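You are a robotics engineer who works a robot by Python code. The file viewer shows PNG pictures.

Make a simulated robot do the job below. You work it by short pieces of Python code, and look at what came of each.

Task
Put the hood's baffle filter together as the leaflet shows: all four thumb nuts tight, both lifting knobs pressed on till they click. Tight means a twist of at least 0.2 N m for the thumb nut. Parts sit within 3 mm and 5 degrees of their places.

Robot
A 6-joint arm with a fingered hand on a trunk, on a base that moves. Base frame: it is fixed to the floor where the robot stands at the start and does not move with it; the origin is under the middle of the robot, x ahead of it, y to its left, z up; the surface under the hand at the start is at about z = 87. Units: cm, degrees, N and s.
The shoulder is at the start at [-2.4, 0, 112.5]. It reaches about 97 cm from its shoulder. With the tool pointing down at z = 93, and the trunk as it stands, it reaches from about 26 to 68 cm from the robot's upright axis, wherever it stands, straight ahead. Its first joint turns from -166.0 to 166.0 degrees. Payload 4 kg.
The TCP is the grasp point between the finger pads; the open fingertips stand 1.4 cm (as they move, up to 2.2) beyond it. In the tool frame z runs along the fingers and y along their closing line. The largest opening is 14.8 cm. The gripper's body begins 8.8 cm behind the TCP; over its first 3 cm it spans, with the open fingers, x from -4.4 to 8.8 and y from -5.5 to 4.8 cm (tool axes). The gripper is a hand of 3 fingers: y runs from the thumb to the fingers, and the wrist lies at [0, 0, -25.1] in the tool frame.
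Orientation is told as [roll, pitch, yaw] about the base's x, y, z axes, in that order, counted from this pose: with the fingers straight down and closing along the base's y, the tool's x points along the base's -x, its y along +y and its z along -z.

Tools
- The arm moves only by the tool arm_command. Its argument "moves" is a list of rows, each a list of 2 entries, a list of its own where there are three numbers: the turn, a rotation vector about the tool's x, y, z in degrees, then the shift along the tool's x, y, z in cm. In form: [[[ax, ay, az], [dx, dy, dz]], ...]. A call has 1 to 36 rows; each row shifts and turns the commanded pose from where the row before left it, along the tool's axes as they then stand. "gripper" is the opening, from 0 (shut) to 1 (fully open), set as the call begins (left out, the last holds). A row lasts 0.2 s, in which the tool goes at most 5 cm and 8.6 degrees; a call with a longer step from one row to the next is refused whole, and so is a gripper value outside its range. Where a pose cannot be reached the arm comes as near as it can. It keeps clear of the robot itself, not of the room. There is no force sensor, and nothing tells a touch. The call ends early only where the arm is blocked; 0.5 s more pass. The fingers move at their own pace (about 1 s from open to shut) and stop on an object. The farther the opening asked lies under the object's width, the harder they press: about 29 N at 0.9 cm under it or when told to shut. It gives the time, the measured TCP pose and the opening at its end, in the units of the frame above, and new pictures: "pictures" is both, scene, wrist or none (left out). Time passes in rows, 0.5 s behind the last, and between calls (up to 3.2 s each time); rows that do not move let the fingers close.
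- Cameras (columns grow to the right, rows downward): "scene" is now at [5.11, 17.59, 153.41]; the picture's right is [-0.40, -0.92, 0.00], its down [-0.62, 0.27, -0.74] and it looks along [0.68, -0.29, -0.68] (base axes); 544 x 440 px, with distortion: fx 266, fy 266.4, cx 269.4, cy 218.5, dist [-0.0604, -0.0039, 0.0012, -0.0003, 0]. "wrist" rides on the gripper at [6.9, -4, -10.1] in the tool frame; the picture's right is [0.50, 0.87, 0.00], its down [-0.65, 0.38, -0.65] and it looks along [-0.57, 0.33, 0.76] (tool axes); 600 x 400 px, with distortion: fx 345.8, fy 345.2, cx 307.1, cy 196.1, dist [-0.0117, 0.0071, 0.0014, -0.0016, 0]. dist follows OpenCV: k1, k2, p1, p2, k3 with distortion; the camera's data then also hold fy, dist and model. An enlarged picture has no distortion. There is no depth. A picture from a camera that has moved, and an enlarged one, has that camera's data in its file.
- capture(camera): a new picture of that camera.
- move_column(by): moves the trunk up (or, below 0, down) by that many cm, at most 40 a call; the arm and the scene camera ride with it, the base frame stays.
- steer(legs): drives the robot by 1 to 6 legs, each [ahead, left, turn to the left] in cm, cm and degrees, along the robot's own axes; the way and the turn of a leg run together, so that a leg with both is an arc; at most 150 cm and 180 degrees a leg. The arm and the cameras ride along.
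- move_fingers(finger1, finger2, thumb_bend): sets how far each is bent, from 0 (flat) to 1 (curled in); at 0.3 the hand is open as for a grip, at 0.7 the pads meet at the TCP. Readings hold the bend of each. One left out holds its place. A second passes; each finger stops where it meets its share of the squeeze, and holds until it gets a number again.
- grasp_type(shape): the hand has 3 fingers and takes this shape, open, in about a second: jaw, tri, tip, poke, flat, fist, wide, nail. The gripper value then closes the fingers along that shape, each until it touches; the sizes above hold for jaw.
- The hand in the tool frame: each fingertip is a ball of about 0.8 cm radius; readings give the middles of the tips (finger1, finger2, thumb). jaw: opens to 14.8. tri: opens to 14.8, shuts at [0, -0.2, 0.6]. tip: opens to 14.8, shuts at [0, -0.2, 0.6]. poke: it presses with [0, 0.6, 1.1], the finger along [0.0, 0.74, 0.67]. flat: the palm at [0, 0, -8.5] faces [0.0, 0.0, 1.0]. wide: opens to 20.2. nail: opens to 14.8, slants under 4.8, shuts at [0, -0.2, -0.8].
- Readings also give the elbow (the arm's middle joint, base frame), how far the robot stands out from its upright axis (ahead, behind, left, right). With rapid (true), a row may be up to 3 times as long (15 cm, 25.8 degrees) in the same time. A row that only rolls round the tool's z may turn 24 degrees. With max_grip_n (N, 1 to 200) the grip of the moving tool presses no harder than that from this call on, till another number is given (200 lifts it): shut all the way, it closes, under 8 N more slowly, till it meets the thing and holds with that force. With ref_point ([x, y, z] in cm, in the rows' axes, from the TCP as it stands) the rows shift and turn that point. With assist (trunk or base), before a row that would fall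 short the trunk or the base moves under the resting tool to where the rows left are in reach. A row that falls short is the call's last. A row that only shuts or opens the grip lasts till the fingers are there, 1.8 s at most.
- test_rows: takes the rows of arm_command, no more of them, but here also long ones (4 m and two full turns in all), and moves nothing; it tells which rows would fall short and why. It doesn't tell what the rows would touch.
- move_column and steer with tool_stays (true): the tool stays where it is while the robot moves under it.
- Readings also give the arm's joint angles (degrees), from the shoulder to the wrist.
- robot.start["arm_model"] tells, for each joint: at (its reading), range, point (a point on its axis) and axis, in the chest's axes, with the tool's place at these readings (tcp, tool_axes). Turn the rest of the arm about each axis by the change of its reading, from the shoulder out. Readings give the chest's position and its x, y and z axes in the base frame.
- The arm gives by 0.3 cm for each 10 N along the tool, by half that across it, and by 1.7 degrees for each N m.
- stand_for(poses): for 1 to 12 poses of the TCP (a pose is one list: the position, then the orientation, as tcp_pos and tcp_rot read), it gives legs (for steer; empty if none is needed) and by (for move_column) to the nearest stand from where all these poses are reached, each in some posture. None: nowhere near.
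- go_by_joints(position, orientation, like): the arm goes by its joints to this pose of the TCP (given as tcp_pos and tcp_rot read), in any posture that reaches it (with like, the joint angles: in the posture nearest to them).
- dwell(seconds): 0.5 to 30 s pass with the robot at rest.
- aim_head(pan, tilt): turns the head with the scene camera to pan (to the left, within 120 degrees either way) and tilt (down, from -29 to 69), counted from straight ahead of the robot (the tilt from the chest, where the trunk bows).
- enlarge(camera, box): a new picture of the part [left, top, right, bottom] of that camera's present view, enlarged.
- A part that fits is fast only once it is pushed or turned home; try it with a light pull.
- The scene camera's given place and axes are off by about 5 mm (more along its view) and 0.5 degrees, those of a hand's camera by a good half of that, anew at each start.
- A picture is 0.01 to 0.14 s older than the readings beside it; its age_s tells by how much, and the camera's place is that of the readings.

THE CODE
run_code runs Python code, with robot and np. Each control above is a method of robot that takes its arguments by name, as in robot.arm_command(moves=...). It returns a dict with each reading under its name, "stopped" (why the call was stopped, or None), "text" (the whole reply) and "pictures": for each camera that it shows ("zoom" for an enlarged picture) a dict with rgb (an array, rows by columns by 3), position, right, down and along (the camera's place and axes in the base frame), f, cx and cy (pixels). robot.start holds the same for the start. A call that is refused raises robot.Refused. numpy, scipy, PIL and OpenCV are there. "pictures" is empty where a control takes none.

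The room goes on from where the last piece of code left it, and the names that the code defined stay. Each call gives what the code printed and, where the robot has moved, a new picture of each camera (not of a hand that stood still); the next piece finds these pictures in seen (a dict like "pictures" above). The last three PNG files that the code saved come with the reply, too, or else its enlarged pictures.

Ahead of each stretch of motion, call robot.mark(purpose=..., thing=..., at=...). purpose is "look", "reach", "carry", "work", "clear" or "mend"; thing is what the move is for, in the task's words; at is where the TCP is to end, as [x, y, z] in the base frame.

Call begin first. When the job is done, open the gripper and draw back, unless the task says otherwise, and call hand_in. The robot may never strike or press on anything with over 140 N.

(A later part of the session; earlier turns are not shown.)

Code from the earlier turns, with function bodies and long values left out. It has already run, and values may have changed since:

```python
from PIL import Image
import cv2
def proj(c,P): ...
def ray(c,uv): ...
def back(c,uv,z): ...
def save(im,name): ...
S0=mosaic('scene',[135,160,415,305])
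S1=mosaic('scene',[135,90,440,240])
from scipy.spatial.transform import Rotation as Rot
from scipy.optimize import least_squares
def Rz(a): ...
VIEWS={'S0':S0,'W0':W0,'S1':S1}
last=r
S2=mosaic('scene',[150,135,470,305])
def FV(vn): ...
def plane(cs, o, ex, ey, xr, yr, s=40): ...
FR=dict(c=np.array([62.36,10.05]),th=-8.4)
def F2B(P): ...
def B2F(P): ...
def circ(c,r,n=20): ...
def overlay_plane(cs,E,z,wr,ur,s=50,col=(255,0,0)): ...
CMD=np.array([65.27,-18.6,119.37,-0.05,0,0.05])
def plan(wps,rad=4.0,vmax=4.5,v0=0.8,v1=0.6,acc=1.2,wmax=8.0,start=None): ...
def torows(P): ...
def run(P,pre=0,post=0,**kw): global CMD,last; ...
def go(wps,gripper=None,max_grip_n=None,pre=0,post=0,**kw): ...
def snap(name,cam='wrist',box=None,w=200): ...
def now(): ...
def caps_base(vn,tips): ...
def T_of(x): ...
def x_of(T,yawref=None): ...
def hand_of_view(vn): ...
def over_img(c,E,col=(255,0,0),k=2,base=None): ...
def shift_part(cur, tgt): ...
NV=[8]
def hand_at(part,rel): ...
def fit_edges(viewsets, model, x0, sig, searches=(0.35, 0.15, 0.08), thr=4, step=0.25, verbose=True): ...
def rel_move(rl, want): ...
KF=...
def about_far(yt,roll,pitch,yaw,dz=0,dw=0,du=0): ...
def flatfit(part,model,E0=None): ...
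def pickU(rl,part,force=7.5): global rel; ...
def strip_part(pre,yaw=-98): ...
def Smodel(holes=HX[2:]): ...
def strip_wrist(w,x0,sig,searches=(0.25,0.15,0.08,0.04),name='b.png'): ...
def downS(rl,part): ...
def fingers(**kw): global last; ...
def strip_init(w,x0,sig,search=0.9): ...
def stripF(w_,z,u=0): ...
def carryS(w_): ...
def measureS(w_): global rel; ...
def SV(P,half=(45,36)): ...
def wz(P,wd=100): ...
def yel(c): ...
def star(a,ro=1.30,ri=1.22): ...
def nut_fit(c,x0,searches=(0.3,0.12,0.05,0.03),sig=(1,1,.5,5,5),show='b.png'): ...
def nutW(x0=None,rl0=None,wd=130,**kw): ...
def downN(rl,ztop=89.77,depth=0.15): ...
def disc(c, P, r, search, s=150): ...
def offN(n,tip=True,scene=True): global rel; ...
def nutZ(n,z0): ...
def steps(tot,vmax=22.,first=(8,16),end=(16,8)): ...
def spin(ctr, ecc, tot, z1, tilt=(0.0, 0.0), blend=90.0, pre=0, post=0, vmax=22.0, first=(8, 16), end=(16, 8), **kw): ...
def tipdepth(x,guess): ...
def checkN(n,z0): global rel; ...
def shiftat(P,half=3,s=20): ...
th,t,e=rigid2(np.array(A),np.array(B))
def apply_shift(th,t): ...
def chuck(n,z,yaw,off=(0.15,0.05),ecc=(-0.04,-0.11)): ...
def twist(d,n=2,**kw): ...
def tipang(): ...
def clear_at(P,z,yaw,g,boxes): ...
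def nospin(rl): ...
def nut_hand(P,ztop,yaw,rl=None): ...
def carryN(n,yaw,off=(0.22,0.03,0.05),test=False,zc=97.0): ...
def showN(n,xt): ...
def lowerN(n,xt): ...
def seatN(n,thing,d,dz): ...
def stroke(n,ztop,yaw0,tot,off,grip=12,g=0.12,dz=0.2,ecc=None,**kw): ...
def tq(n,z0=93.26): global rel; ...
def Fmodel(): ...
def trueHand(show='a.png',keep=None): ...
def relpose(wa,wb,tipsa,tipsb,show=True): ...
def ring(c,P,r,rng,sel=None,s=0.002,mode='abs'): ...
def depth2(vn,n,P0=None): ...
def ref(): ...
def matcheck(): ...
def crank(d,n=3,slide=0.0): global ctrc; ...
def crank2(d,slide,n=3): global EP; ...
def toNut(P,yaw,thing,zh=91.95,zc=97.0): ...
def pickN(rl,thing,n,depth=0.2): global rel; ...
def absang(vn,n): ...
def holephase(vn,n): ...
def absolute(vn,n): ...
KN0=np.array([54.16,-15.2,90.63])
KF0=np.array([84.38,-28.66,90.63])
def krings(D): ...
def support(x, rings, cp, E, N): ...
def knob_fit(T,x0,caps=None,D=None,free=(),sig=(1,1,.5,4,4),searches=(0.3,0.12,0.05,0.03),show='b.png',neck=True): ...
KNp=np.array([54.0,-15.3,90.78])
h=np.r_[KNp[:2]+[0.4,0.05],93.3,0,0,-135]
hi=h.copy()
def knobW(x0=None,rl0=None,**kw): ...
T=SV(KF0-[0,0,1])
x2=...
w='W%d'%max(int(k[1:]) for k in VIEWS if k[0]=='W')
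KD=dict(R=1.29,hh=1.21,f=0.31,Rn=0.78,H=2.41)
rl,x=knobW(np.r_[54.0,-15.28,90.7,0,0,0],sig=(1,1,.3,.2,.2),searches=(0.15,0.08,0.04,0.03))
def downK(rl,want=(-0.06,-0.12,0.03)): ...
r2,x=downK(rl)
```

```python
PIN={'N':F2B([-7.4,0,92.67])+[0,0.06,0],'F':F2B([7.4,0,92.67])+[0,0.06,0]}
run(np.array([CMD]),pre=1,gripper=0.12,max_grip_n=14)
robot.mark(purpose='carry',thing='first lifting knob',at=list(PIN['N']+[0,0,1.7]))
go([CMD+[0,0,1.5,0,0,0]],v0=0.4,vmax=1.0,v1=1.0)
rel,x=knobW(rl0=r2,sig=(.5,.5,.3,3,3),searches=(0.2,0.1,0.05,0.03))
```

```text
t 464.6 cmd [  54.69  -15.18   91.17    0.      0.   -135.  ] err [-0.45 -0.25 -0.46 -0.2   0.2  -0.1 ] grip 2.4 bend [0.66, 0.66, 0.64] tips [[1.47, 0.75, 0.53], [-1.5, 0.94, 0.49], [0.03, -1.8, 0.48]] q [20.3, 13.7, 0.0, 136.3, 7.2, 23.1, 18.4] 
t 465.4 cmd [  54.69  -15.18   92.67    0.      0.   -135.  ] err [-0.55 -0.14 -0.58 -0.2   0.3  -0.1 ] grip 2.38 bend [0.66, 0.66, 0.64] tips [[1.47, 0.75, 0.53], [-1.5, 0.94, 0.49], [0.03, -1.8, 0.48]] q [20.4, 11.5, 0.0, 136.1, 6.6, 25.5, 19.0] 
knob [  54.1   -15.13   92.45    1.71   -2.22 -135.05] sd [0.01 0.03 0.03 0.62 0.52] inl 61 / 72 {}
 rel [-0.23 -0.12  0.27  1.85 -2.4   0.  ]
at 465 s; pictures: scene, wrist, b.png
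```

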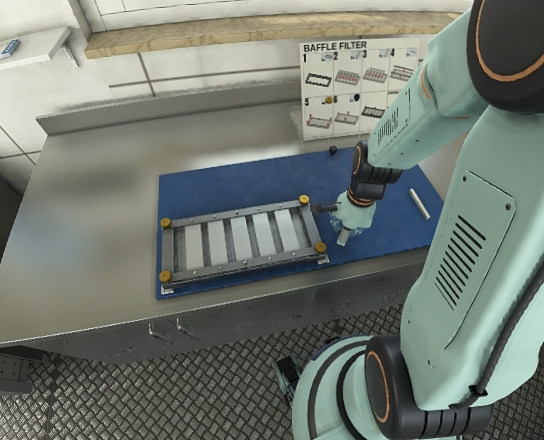

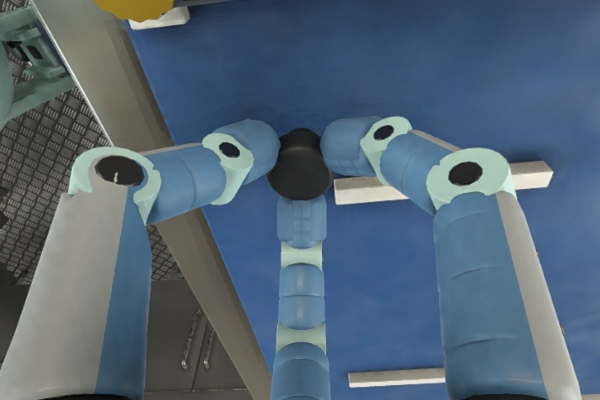

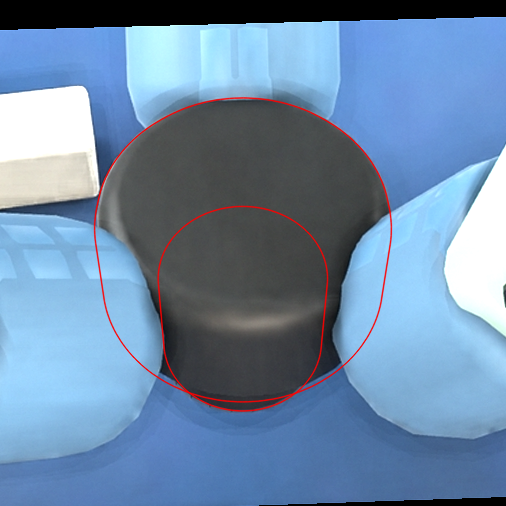

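```python
w='W%d'%max(int(k[1:]) for k in VIEWS if k[0]=='W'); hv=hand_of_view(w); ims=[]
for shrink,z0,sz in ((0.45,0.12,0.3),(0.6,0.12,0.3),(0.45,0.12,0.02),(2,0.12,0.3)):
    x0=x_of(T_of(hv)@T_of([-0.12,-0.1,z0,1,-1,0]))
    x,D=knob_fit(FV(w),x0,caps=[(a,b,max(r-shrink,0.01)) for a,b,r in caps_base(w,last['fingertips'])],sig=(.5,.5,sz,3,3),searches=(0.12,0.07,0.04,0.03),show='b.png')
    rl=nospin(x_of(np.linalg.inv(T_of(hv))@T_of(x))); print(' rel',rl.round(2),'bottom',(T_of(rl)@[0,0,-2.41,1])[:3].round(2)); ims.append(np.array(Image.open('b.png')))
save(np.hstack([ims[0],ims[2]]),'b.png'); save(np.clip(FV(w)[0]['rgb']*2.2,0,255).astype(np.uint8),'a.png')
```

```text
knob [  54.05  -15.26   92.34    1.37    0.02 -135.05] sd [0.01 0.01 0.01 0.33 0.25] inl 115 / 129 {}
 rel [-0.1  -0.07  0.16  1.51 -0.17  0.  ] bottom [-0.1  -0.01 -2.24]
knob [  54.05  -15.27   92.34    1.4     0.03 -135.05] sd [0.01 0.01 0.01 0.33 0.25] inl 125 / 141 {}
 rel [-0.1  -0.07  0.16  1.54 -0.15  0.  ] bottom [-0.09 -0.   -2.25]
knob [  54.04  -15.28   92.32    1.49    0.16 -135.05] sd [0.01 0.01 0.01 0.33 0.24] inl 112 / 129 {}
 rel [-0.09 -0.07  0.14  1.63 -0.02  0.  ] bottom [-0.09  0.   -2.27]
knob [  54.05  -15.27   92.34    1.4     0.03 -135.05] sd [0.01 0.01 0.01 0.33 0.25] inl 125 / 141 {}
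 rel [-0.1  -0.07  0.16  1.54 -0.15  0.  ] bottom [-0.09 -0.   -2.25]
at 465 s; pictures: b.png, a.png
```

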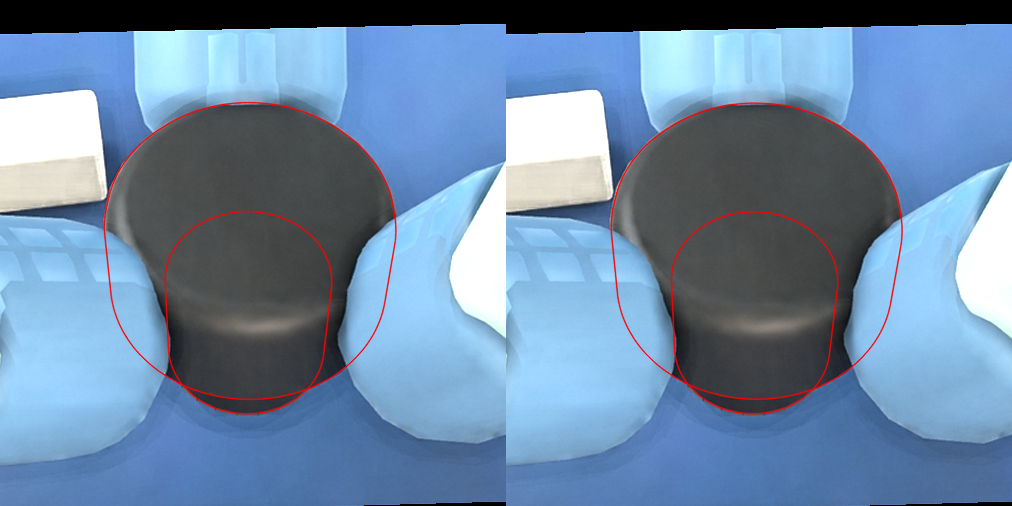

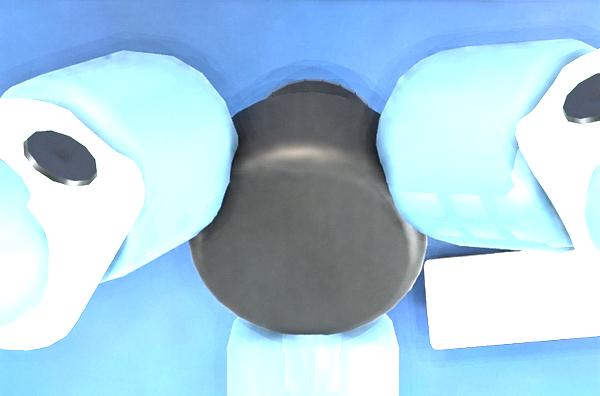

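```python
def knobW(x0=None,rl0=None,shrink=0.5,**kw):
    if x0 is None: x0=x_of(T_of(now())@T_of(rl0))
    w=wz(np.asarray(x0[:3])-[0,0,0.9],170); x,D=knob_fit(FV(w),x0,caps=[(a,b,r-shrink) for a,b,r in caps_base(w,last['fingertips'])],**kw)
    rl=nospin(x_of(np.linalg.inv(T_of(hand_of_view(w)))@T_of(x))); print(' rel',rl.round(2),'bottom',(T_of(rl)@[0,0,-2.41,1])[:3].round(2)); return rl,x
rel=np.array([-0.1,-0.07,0.16,1.5,-0.15,0])
def carryK(n,yaw,off):
    h=hand_at(np.r_[PIN[n][:2],PIN[n][2]+1.9+2.41,0,0,yaw],rel)+np.r_[off,0,0,0]
    dy=yaw-CMD[5]; up=CMD.copy(); up[2]=98.3; up[5]+=dy*0.1; hi=h.copy(); hi[2]=98.2; d=CMD[:2]-h[:2]; hi[:2]+=d/np.linalg.norm(d)*2.5; hi[5]-=dy*0.1
    go([up,hi,h],rad=[2.0,1.5],v0=1.0,v1=0.35,vmax=4.0,acc=0.9,wmax=8.4)
carryK('N',-135,(0.35,0.1,0.45))
rel,x=knobW(rl0=rel,sig=(.2,.2,.1,2,2),searches=(0.12,0.07,0.04,0.03))
w=wz(PIN['N']-[0,0,0.3],150); c=FV(w)[0]
E=circ(PIN['N'],0.19)+circ(np.r_[PIN['N'][:2],91.87],0.29)+[(F2B([-7.4+s,-5,91.87]),F2B([-7.4+s,5,91.87])) for s in (-1,1)]
save(over_img(c,E,k=2),'a.png')
```

```text
t 468.0 cmd [  55.28   10.75   97.27   -1.5     0.15 -135.  ] err [-0.24 -0.12 -0.43  0.3  -0.15 -0.1 ] grip 2.32 bend [0.65, 0.65, 0.64] tips [[1.47, 0.75, 0.53], [-1.55, 0.8, 0.57], [0.03, -1.8, 0.48]] q [-24.3, 7.3, 0.0, 130.6, -3.2, 35.6, 72.0] 
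knob [  54.93   10.76   96.86   -0.04   -0.72 -135.15] sd [0.01 0.01 0.01 0.31 0.24] inl 123 / 131 {}
 rel [-0.09 -0.07  0.12  1.39 -0.9   0.  ] bottom [-0.05 -0.01 -2.29]
at 468 s; pictures: scene, wrist, b.png, a.png
```

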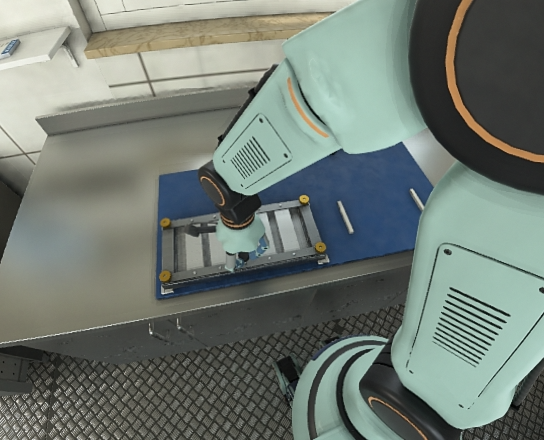

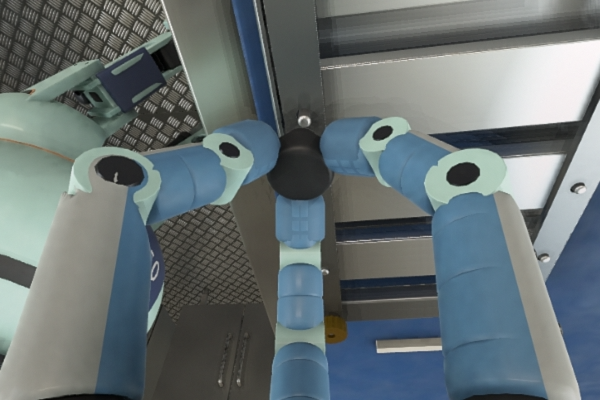

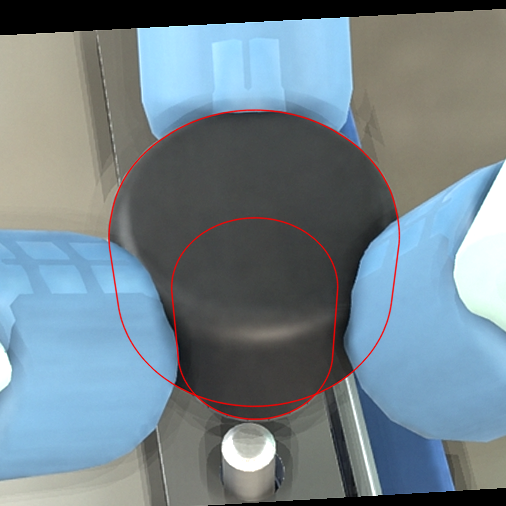

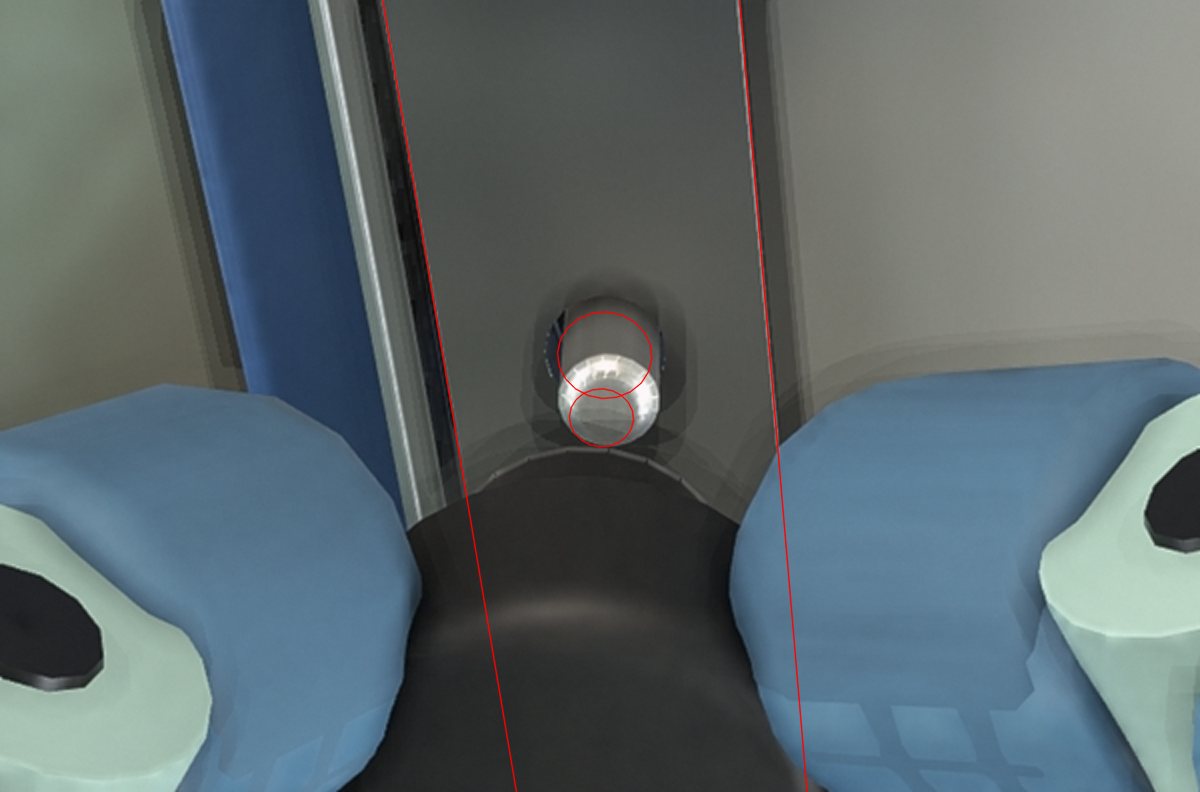

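```python
def offK(n,tip=True,scene=True):
    global rel
    rel,x=knobW(rl0=rel,sig=(.2,.2,.1,2,2),searches=(0.12,0.07,0.04,0.03)); S=PIN[n]; res=[]; vis=[]
    if tip:
        w=wz(S-[0,0,0.3],100); c=FV(w)[0]; Q,s_,v=disc(c,S-[0,0,0.17],0.3,0.25); vis.append(v); d=Q-c['position']; d/=np.linalg.norm(d); p=c['position']
        print(' pin shoulder in wrist view',(Q-S).round(2),round(s_,2)); res.append(lambda D,p=p,d=d:np.cross(S-[0,0,0.17]-D-p,d)/0.02)
    if scene:
        T=SV(x[:3]-[0,0,1]); xs,_=knob_fit(T,x,sig=(.3,.3,.001,.01,.01),searches=(0.2,0.12,0.08),show='c.png'); p=T[0]['position']; d=xs[:3]-p; d/=np.linalg.norm(d)
        print(' knob in scene view',(xs-x)[:3].round(2)); res.append(lambda D,p=p,d=d:np.cross(x[:3]+D-p,d)/0.04)
    D=least_squares(lambda D:np.r_[np.concatenate([f(D) for f in res]+[np.zeros(0)]),D/0.1],np.zeros(3)).x
    if vis: save(np.hstack([cv2.resize(v,(300,300)) for v in vis]),'a.png')
    xt=x.copy(); xt[:3]+=D; bot=(T_of(xt)@[0,0,-2.41,1])[:3]
    print(' D',D.round(2),'bottom-pin',(bot-S).round(2),'tilt',Rot.from_euler('xyz',xt[3:],degrees=True).as_matrix()[:2,2].round(4)*57.3); return xt,bot-S
xt,e=offK('N')
```

```text
knob [  54.93   10.76   96.86   -0.07   -0.78 -135.13] sd [0.01 0.01 0.01 0.31 0.23] inl 123 / 130 {}
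 rel [-0.09 -0.07  0.12  1.35 -0.96  0.  ] bottom [-0.05 -0.01 -2.29]
 pin shoulder in wrist view [ 0.05  0.02 -0.17] 4.67
knob [  54.92   10.76   96.86   -0.07   -0.78 -135.13] sd [0.01 0.01 0.   0.01 0.01] inl 56 / 95 {}
 knob in scene view [-0.01  0.   -0.  ]
 D [-0.04  0.    0.04] bottom-pin [-0.09 -0.02  1.81] tilt [0.607 0.499]
at 468 s; pictures: b.png, c.png, a.png
```

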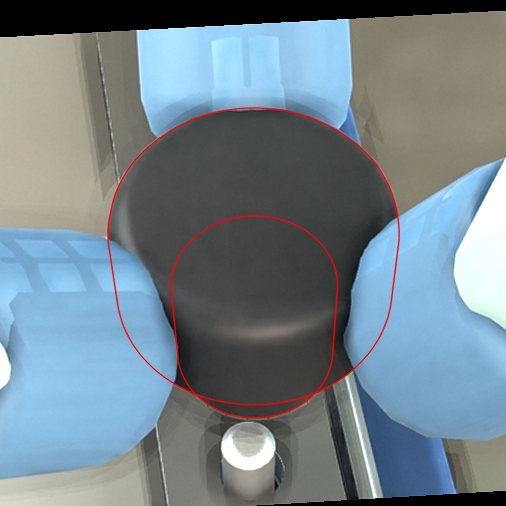

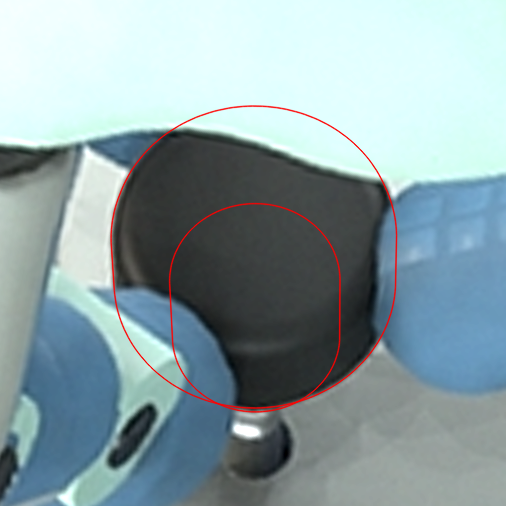

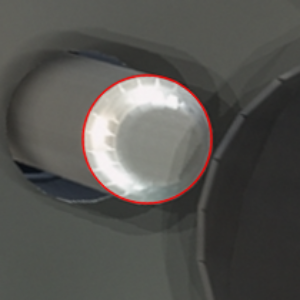

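```python
def lowerK(n,xt):
    tgt=np.r_[PIN[n]+[0,0,2.41+0.2],0,0,xt[5]]
    h=shift_part(xt,tgt); print(h-CMD); m=h.copy(); m[2]=CMD[2]-0.6
    go([m,h],vmax=0.5,v0=0.4,v1=0.2,rad=0.2)
    return offK(n,tip=False)
xt,e=lowerK('N',xt)
def showK(n,xt):
    S=PIN[n]; w=wz(S,150); c=FV(w)[0]; D=xt[:3]-x_of(T_of(hand_of_view(w))@T_of(rel))[:3]; w_=B2F(S)[0]
    save(over_img(c,circ(np.r_[S[:2],91.87]-D,0.3)+[(F2B([w_+s,-5,91.87])-D,F2B([w_+s,5,91.87])-D) for s in (-1,1)],k=2),'a.png')
showK('N',xt)
```

```text
[ 0.057  0.    -1.609  0.075  0.784  0.001]
t 469.1 cmd [  55.34   10.75   95.66   -1.42    0.93 -135.  ] err [-0.4  -0.15 -0.56  0.02 -0.03 -0.3 ] grip 2.28 bend [0.65, 0.65, 0.64] tips [[1.47, 0.75, 0.53], [-1.54, 0.9, 0.51], [0.03, -1.8, 0.48]] q [-23.7, 9.0, 0.0, 132.0, -2.6, 31.8, 71.0] 
knob [  54.87   10.74   95.31   -0.82   -0.07 -135.29] sd [0.01 0.01 0.01 0.34 0.25] inl 110 / 126 {}
 rel [-0.12 -0.05  0.13  0.74 -0.97  0.  ] bottom [-0.08 -0.02 -2.28]
knob [  54.91   10.7    95.31   -0.82   -0.07 -135.29] sd [0.01 0.01 0.   0.01 0.01] inl 46 / 83 {}
 knob in scene view [ 0.04 -0.05 -0.  ]
 D [ 0.03 -0.04  0.01] bottom-pin [-0.08 -0.04  0.25] tilt [ 0.625 -0.527]
at 469 s; pictures: scene, wrist, b.png, c.png, a.png
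```

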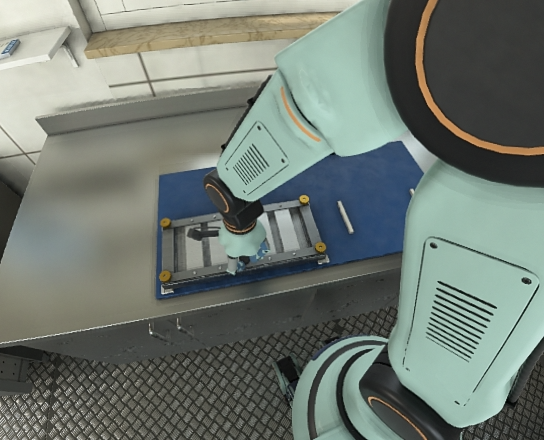

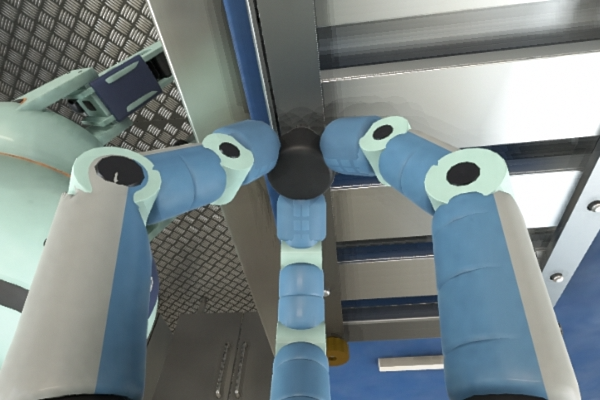

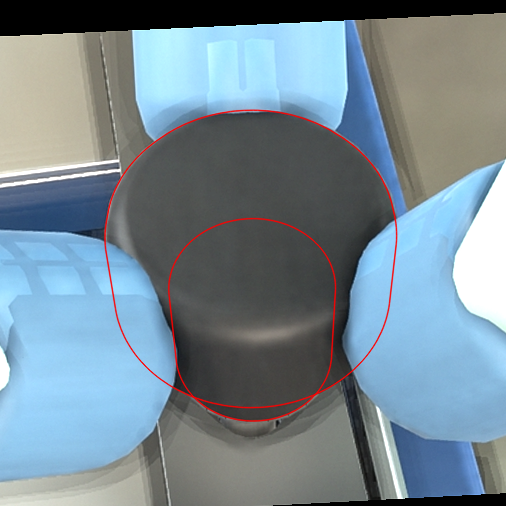

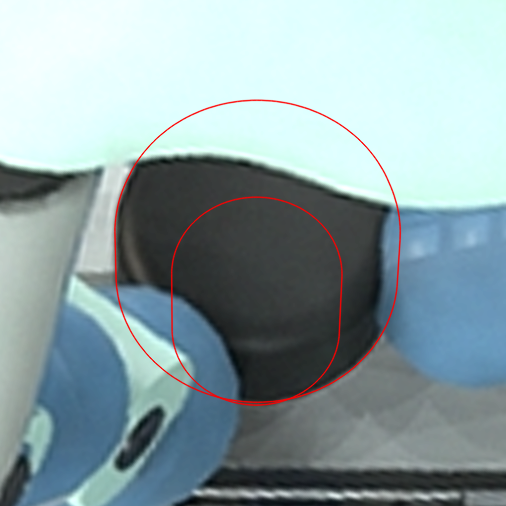

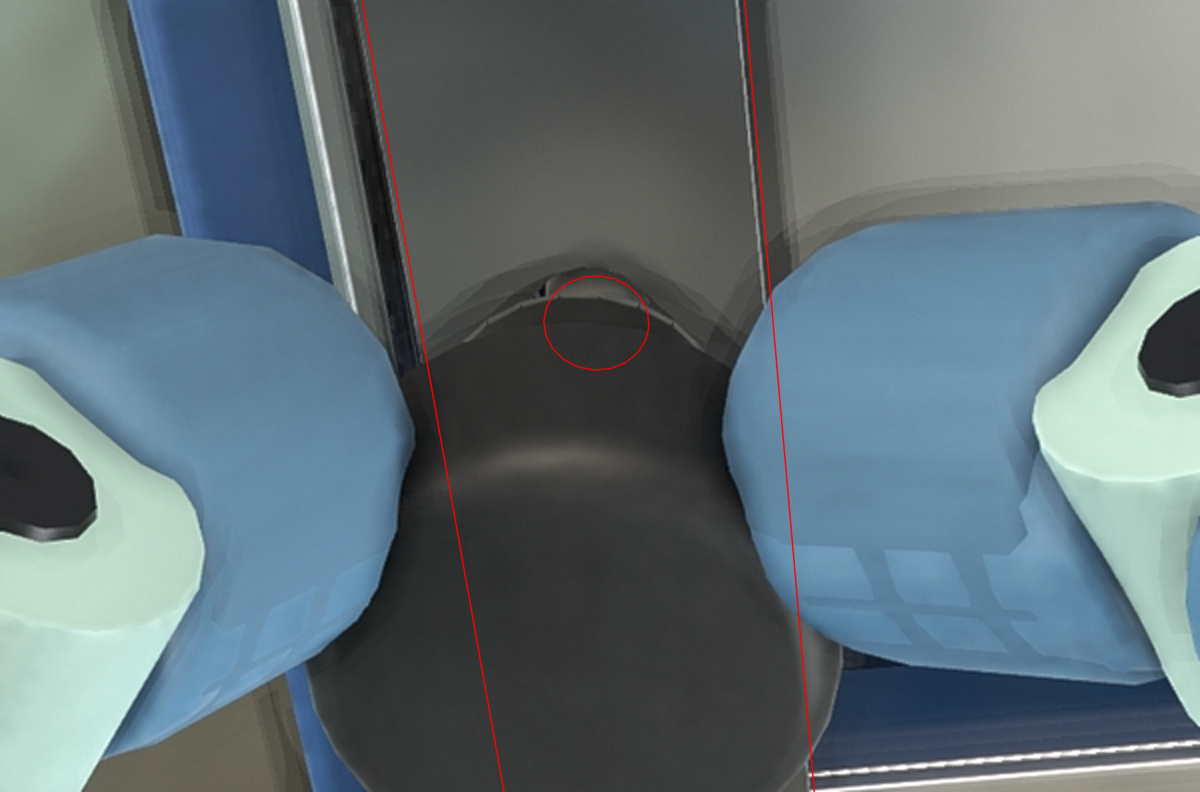

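```python
robot.mark(purpose='work',thing='first lifting knob',at=list(PIN['N']+[0,0,1.5]))
m=CMD+[0.08,0.05,-0.15,0,0,0]; h=m+[0,0,-0.6,0,0,0]
go([m,h],vmax=0.2,v0=0.17,v1=0.15,rad=0.05)
def knobH(n):
    # knob top over the strip's top, both from the same hand-camera place
    global rel
    rel,x=knobW(rl0=rel,sig=(.2,.2,.2,2,2),searches=(0.15,0.08,0.04,0.03)); w_=B2F(PIN[n])[0]
    NV[0]+=1; w='W%d'%NV[0]; snap(w,w=150); T=FV(w); caps=caps_base(w,last['fingertips'])
    m=[((s,-14,0),(s,-1.6,0),(-s,0,0),0) for s in (-1,1)]+[((s,1.6,0),(s,14,0),(-s,0,0),0) for s in (-1,1)]
    y=fit_edges([(T,caps+[(x[:3]-[0,0,0.6],x[:3]-[0,0,1.5],1.5)])],m,np.r_[PIN[n][:2],91.87,0,0,FR['th']],(.3,.3,.15,.1,.1,.3),searches=(0.15,0.08,0.04),thr=2,verbose=False)
    print(' strip z',y[2].round(2),'knob top over strip',(x[2]-y[2]).round(2),'| knob z by hand reading',x[2].round(2),'cmd-knob',(CMD[2]-x[2]).round(2)); return x,y
x,y=knobH('N')
```

```text
t 470.2 cmd [  55.42   10.8    94.91   -1.42    0.93 -135.  ] err [-0.43 -0.23 -0.36  0.02 -0.03 -0.3 ] grip 2.24 bend [0.67, 0.67, 0.64] tips [[1.43, 0.82, 0.4], [-1.32, 0.63, 0.42], [-0.04, -1.65, 0.36]] q [-23.7, 10.0, 0.0, 132.2, -2.7, 30.5, 71.1] 
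knob [  55.01   10.93   94.67    0.27   -1.77 -135.21] sd [0.01 0.02 0.02 0.68 0.5 ] inl 65 / 76 {}
 rel [-0.25 -0.12  0.25  1.7  -2.85  0.  ] bottom [-0.13 -0.05 -2.16]
 strip z 91.91 knob top over strip 2.76 | knob z by hand reading 94.67 cmd-knob 0.24
at 470 s; pictures: scene, wrist, b.png
```

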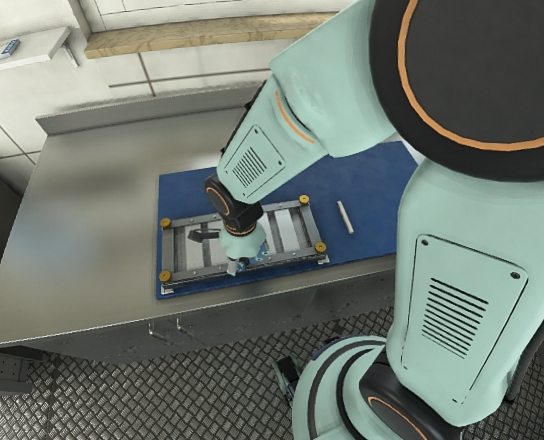

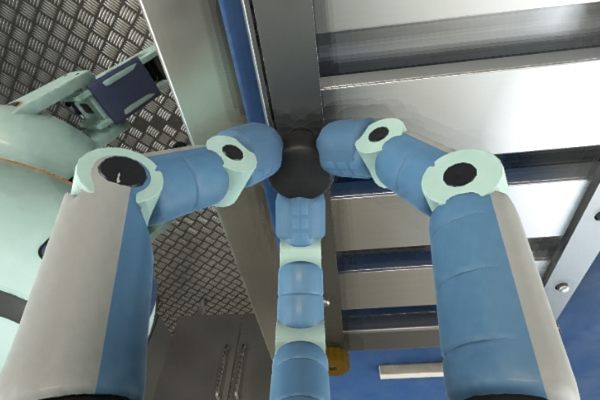

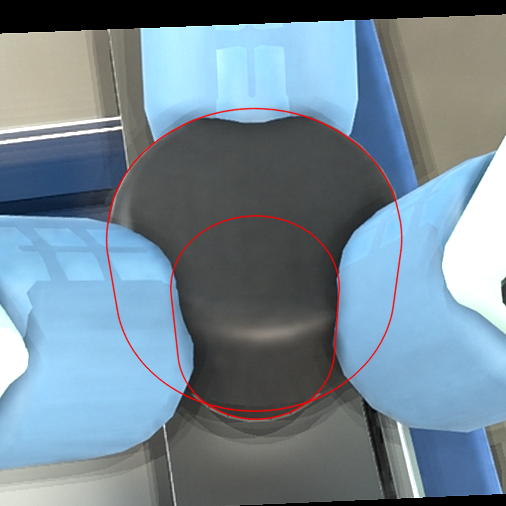

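```python
go([CMD+[0,0,-0.65,0,0,0]],vmax=0.2,v0=0.17,v1=0.15)
rel=np.array([-0.12,-0.07,0.2,1.3,-0.9,0]); x,y=knobH('N')
```

```text
t 471.2 cmd [  55.42   10.8    94.26   -1.42    0.93 -135.  ] err [-0.49 -0.14 -0.22  0.02 -0.03 -0.3 ] grip 2.25 bend [0.67, 0.67, 0.64] tips [[1.43, 0.82, 0.4], [-1.32, 0.63, 0.42], [-0.04, -1.65, 0.36]] q [-23.8, 10.7, 0.0, 132.2, -2.9, 29.8, 71.3] 
knob [  54.96   10.99   94.15   -0.14   -0.87 -135.26] sd [0.01 0.01 0.02 0.46 0.3 ] inl 92 / 99 {}
 rel [-0.15 -0.06  0.23  1.26 -1.94  0.  ] bottom [-0.06 -0.01 -2.17]
 strip z 91.82 knob top over strip 2.32 | knob z by hand reading 94.15 cmd-knob 0.11
at 471 s; pictures: scene, wrist, b.png
```

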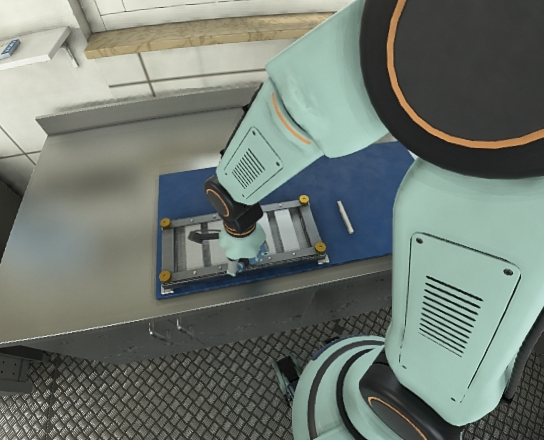

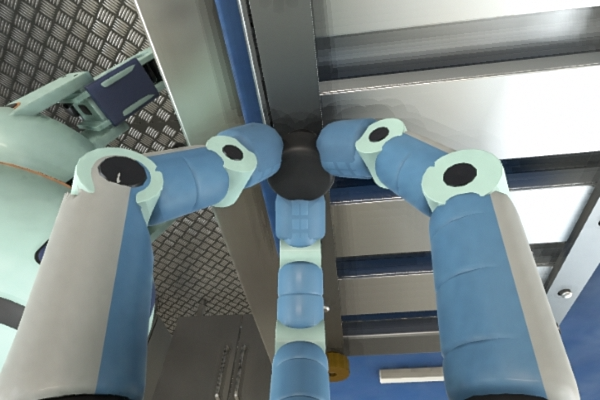

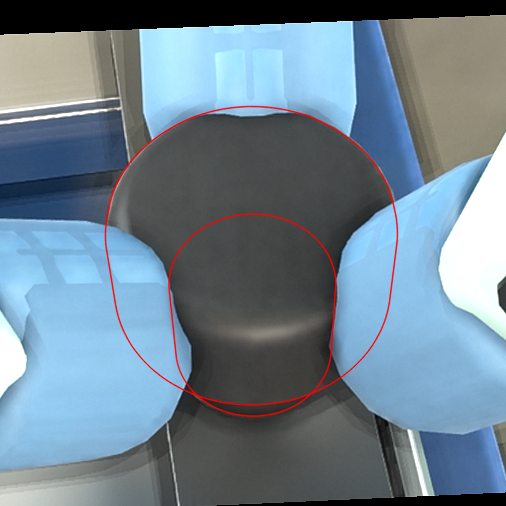

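```python
go([CMD+[0,0,-0.45,0,0,0]],vmax=0.2,v0=0.17,v1=0.15); x,y=knobH('N')
go([np.r_[CMD[:2],94.85,CMD[3:]]],vmax=0.3,v0=0.25,v1=0.15); x,y=knobH('N')
```

```text
t 472.1 cmd [  55.42   10.8    93.81   -1.42    0.93 -135.  ] err [-0.31 -0.24  0.07  0.02  0.07 -0.3 ] grip 2.31 bend [0.67, 0.67, 0.64] tips [[1.43, 0.82, 0.4], [-1.32, 0.63, 0.42], [-0.04, -1.65, 0.36]] q [-23.8, 10.9, 0.0, 132.2, -2.9, 29.6, 71.3] 
knob [  54.98   10.77   94.24   -0.15   -0.87 -135.17] sd [0.01 0.01 0.01 0.42 0.29] inl 91 / 99 {}
 rel [-0.13 -0.05  0.31  1.23 -1.96  0.  ] bottom [-0.05  0.   -2.1 ]
 strip z 91.91 knob top over strip 2.33 | knob z by hand reading 94.24 cmd-knob -0.43
t 473.2 cmd [  55.42   10.8    94.85   -1.42    0.93 -135.  ] err [-0.31 -0.1  -0.8   0.02 -0.03 -0.3 ] grip 2.15 bend [0.66, 0.67, 0.64] tips [[1.42, 0.83, 0.51], [-1.35, 0.67, 0.49], [-0.04, -1.65, 0.36]] q [-23.8, 10.3, 0.0, 132.3, -2.8, 30.1, 71.3] 
knob [  55.     10.79   94.24   -0.22   -0.88 -135.24] sd [0.01 0.01 0.02 0.45 0.3 ] inl 95 / 101 {}
 rel [-0.16 -0.04  0.1   1.25 -1.88  0.  ] bottom [-0.08  0.01 -2.31]
 strip z 91.9 knob top over strip 2.34 | knob z by hand reading 94.24 cmd-knob 0.61
at 473 s; pictures: scene, wrist, b.png
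```

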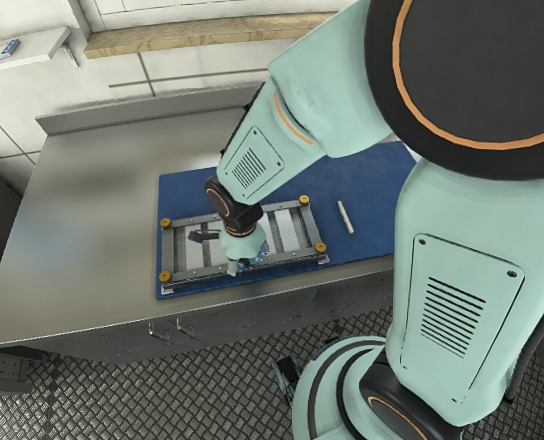

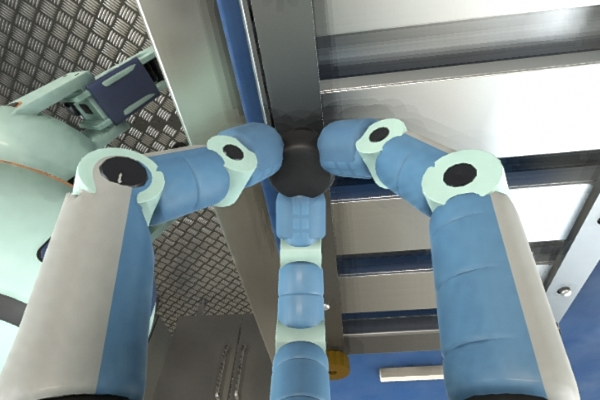

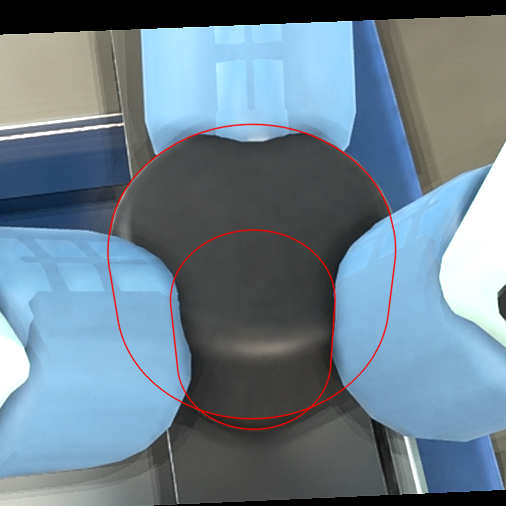

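```python
import inspect
print(CMD, PIN, KD, KF, KF0, KN0, KNp)
r=robot.capture(camera='scene'); Image.fromarray(r['pictures']['scene']['rgb']).resize((1088,880),Image.LANCZOS).save('s.png')
r=robot.capture(camera='wrist'); Image.fromarray(r['pictures']['wrist']['rgb']).save('w.png')
print(last['text'])
```

```text
[  55.416   10.8     94.85    -1.425    0.934 -135.003] {'N': array([54.953, 10.766, 92.67 ]), 'F': array([69.584,  8.537, 92.67 ])} {'R': 1.29, 'hh': 1.21, 'f': 0.31, 'Rn': 0.78, 'H': 2.41} [ 84.412 -27.989  90.634] [ 84.38 -28.66  90.63] [ 54.16 -15.2   90.63] [ 54.   -15.3   90.78]
t: 473.2
tcp_pos: [55.11, 10.7, 94.05]
tcp_rot: [-1.4, 0.9, -135.3]
grip_width: 2.15
shape: jaw
bend: [0.66, 0.67, 0.64]
fingertips: [[1.42, 0.83, 0.51], [-1.35, 0.67, 0.49], [-0.04, -1.65, 0.36]]
joint angles: [-23.8, 10.3, 0.0, 132.3, -2.8, 30.1, 71.3]
elbow: [36.71, 0.31, 147.13]
joints allow a turn about the tool's z of: [100.0, -240.0]
trunk travel left (down, up): [-27.5, 4.2]
robot x, y, heading: [24.54, -3.86, 0.3]
stands out: [36.2, 27.8, 35.1, 26.0]
chest position: [19.49, -4.01, 112.82]
chest axes: [[0.9911, 0.0015, -0.1329], [-0.0015, 1.0, -0.0001], [0.1329, 0.0002, 0.9911]]
head pan, tilt: [-20.0, 57.1]
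at 473 s; pictures: s.png, w.png
```

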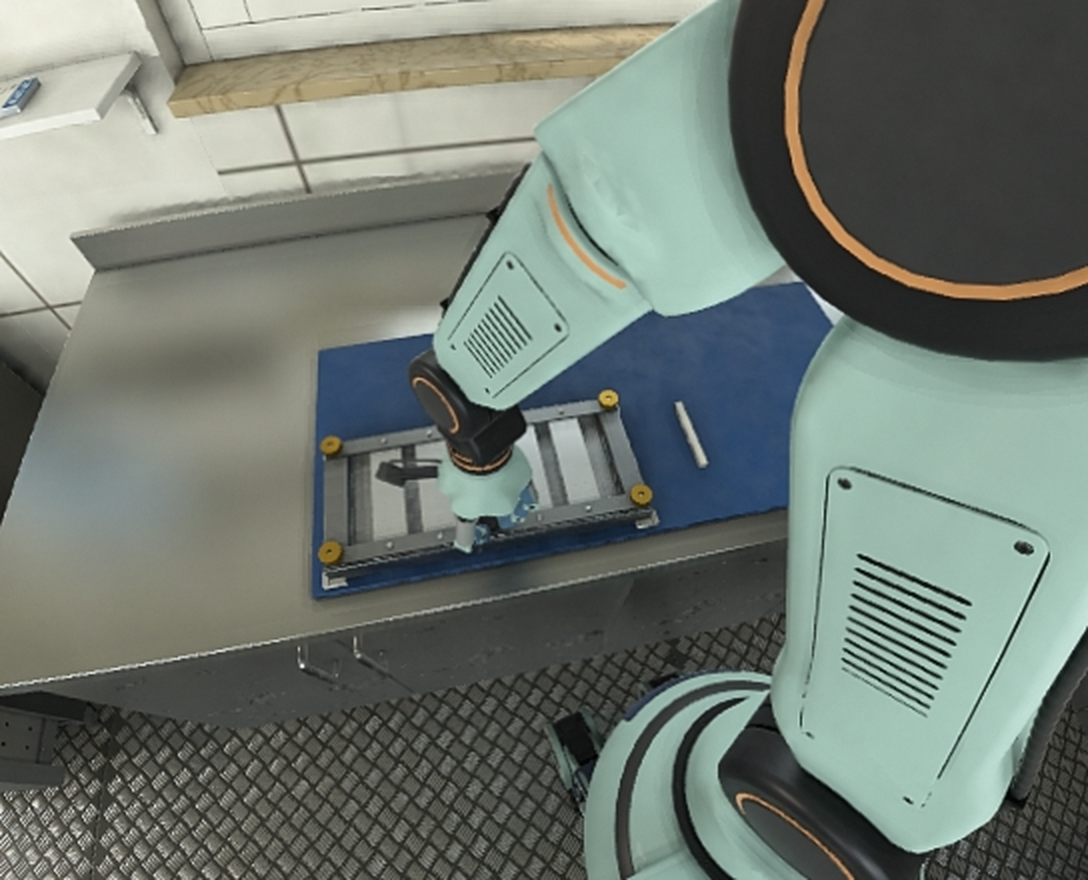

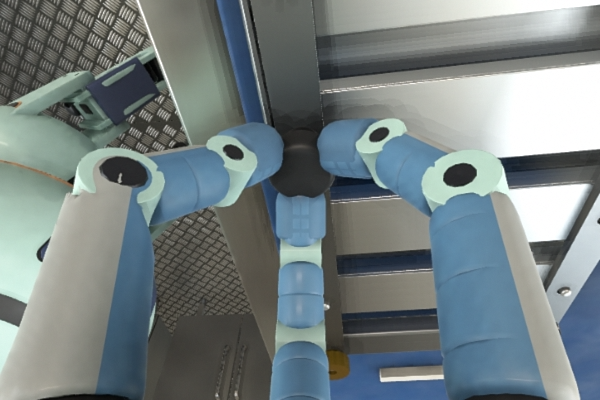

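```python
print([k for k in VIEWS.keys()][:60])
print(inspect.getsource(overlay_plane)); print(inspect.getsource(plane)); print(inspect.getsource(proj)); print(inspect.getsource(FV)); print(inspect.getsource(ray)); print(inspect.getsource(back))
print(type(S0),type(S1),type(S2))
for k in VIEWS:
    if k.startswith('S'):
        T=VIEWS[k]
        vis_=[i for i,c in enumerate(T) if (lambda p: 0<p[0]<c['rgb'].shape[1] and 0<p[1]<c['rgb'].shape[0])(proj(c,np.array([88,-28,92.]))[0])]
        if vis_: print(k,len(T),np.round(T[0]['position'],1),vis_)
```

```text
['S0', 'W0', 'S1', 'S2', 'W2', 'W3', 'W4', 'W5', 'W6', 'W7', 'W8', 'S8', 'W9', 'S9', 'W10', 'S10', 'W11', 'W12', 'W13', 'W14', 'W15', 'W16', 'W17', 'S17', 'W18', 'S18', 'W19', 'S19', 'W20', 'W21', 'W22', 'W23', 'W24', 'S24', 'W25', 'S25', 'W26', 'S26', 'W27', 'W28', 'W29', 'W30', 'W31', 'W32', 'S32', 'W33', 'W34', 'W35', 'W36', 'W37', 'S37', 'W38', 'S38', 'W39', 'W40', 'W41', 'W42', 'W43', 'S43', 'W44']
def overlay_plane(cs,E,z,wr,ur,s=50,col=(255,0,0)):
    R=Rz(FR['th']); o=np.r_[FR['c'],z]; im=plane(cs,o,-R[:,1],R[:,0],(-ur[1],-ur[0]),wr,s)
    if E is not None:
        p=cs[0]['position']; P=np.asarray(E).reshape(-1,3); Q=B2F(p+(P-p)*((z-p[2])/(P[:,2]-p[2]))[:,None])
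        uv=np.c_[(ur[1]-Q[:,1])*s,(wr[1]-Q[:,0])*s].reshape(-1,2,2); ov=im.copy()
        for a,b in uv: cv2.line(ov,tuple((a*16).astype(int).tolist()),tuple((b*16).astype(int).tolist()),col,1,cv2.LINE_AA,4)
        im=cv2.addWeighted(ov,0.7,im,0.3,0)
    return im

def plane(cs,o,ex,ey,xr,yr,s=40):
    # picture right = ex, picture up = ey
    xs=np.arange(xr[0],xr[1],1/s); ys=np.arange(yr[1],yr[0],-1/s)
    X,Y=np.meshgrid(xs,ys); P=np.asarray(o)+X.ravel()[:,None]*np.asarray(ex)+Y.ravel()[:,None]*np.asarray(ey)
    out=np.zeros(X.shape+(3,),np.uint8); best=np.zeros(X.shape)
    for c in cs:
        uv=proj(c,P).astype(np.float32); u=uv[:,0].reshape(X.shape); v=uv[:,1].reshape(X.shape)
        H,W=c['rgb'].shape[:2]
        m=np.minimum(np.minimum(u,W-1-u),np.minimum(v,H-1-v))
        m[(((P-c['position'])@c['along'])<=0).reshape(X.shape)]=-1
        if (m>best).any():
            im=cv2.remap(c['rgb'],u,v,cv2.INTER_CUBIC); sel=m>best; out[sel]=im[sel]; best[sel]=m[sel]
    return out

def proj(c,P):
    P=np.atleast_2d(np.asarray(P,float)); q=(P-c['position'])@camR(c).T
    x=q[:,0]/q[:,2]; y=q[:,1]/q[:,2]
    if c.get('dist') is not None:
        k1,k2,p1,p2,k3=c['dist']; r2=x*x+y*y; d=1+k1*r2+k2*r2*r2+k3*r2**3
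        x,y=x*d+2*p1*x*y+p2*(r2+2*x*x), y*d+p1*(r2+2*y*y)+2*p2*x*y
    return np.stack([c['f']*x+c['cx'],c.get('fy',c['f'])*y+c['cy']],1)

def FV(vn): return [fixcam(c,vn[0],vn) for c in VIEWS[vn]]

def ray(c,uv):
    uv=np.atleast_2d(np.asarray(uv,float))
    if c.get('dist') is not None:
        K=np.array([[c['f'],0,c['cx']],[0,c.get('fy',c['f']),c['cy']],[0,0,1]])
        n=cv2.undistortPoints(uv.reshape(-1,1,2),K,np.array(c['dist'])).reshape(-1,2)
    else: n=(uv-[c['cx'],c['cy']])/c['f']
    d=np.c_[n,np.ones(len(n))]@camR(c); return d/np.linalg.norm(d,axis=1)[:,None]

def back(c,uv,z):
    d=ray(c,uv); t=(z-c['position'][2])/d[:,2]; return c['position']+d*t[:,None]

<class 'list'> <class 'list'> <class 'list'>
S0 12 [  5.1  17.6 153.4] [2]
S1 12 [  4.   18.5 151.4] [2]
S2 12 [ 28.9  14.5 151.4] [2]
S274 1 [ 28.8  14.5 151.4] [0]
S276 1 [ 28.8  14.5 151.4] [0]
at 473 s; pictures: none, as the robot has not moved
```

```python
for k,fn in (('S2','a.png'),('S0','b.png')):
    T=FV(k); cp=T[0]['position']; P=np.array([86,-33,93.]); d=P-cp; d/=np.linalg.norm(d); ex=np.cross(d,[0,0,1]); ex/=np.linalg.norm(ex); ey=np.cross(ex,d)
    im=plane(T,P,ex,ey,(-25,25),(-15,20),20)
    # draw a grid on the counter
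    L=(P-cp)@d
    def px(Q):
        Q=np.atleast_2d(Q)-cp; s=L/(Q@d); return np.c_[((Q@ex)*s+25)*20,(20-(Q@ey)*s)*20]
    for X in range(80,101,5):
        a,b=px(np.array([[X,-55,88.0],[X,-15,88.0]])).astype(int); cv2.line(im,tuple(a.tolist()),tuple(b.tolist()),(255,0,0),1); cv2.putText(im,str(X),tuple(b.tolist()),0,0.5,(255,255,0),1)
    for Y in range(-55,-14,5):
        a,b=px(np.array([[80,Y,88.0],[100,Y,88.0]])).astype(int); cv2.line(im,tuple(a.tolist()),tuple(b.tolist()),(255,0,0),1); cv2.putText(im,str(Y),tuple(a.tolist()),0,0.5,(255,255,0),1)
    save(im,fn)
```

```text
at 473 s; pictures: a.png, b.png
```

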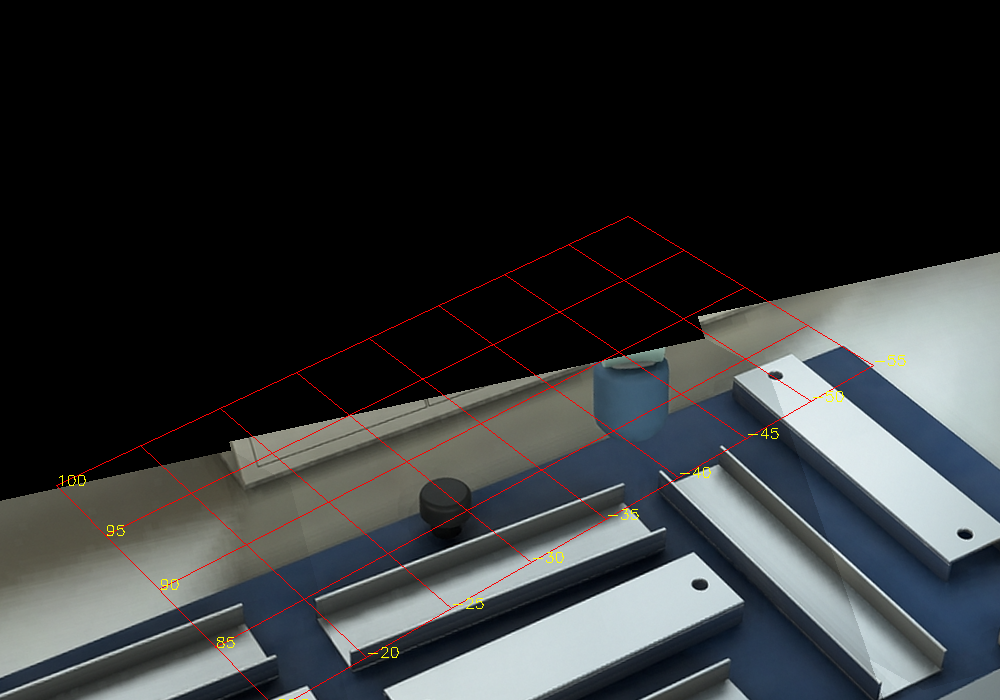

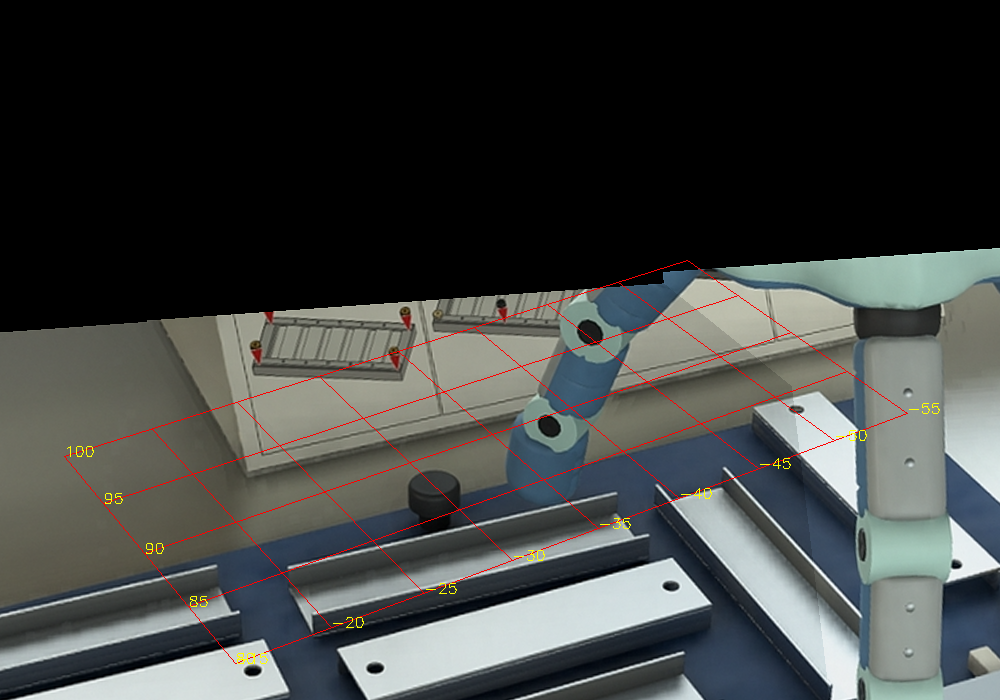

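```python
hov=np.array([84.3+0.35,-28.7+0.05,93.4,0,0,-130.])
up=CMD.copy(); up[2]=98.6; up[3:5]=[-0.7,0.5]
hi=hov.copy(); hi[2]=98.0; d=CMD[:2]-hov[:2]; hi[:2]+=d/np.linalg.norm(d)*3.0
P=plan([up,hi,hov],rad=[1.8,2.5],v0=0.8,v1=0.4,vmax=4.5,acc=1.0)
print(P.round(1))
t=robot.test_rows(moves=torows(P)+[[[0,0,0],[0,0,2.8]]]); print(t['text'])
```

```text
[[  55.4   10.8   94.8   -1.4    0.9 -135. ]
 [  55.4   10.8   96.1   -1.2    0.8 -135. ]
 [  55.7   10.4   98.1   -0.8    0.5 -135. ]
 [  57.5    8.    98.6   -0.6    0.5 -134.6]
 [  59.9    4.8   98.5   -0.6    0.4 -134.2]
 [  62.5    1.3   98.4   -0.5    0.4 -133.7]
 [  65.    -2.2   98.4   -0.5    0.3 -133.2]
 [  67.6   -5.7   98.3   -0.4    0.3 -132.8]
 [  70.2   -9.2   98.3   -0.3    0.2 -132.3]
 [  72.8  -12.7   98.2   -0.3    0.2 -131.8]
 [  75.4  -16.1   98.2   -0.2    0.1 -131.4]
 [  78.   -19.6   98.1   -0.1    0.1 -130.9]
 [  80.5  -23.1   98.1   -0.1    0.  -130.4]
 [  82.7  -26.    97.5   -0.     0.  -130.1]
 [  83.8  -27.5   95.6    0.     0.  -130. ]
 [  84.4  -28.3   94.1    0.     0.  -130. ]
 [  84.6  -28.6   93.4    0.     0.  -130. ]]
every row is in reach
fingertips at the last pose, as now bent (base frame): [[85.6, -28.3, 89.6], [83.8, -30.3, 89.6], [82.9, -27.9, 89.7]]
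at 473 s; pictures: scene, wrist
```

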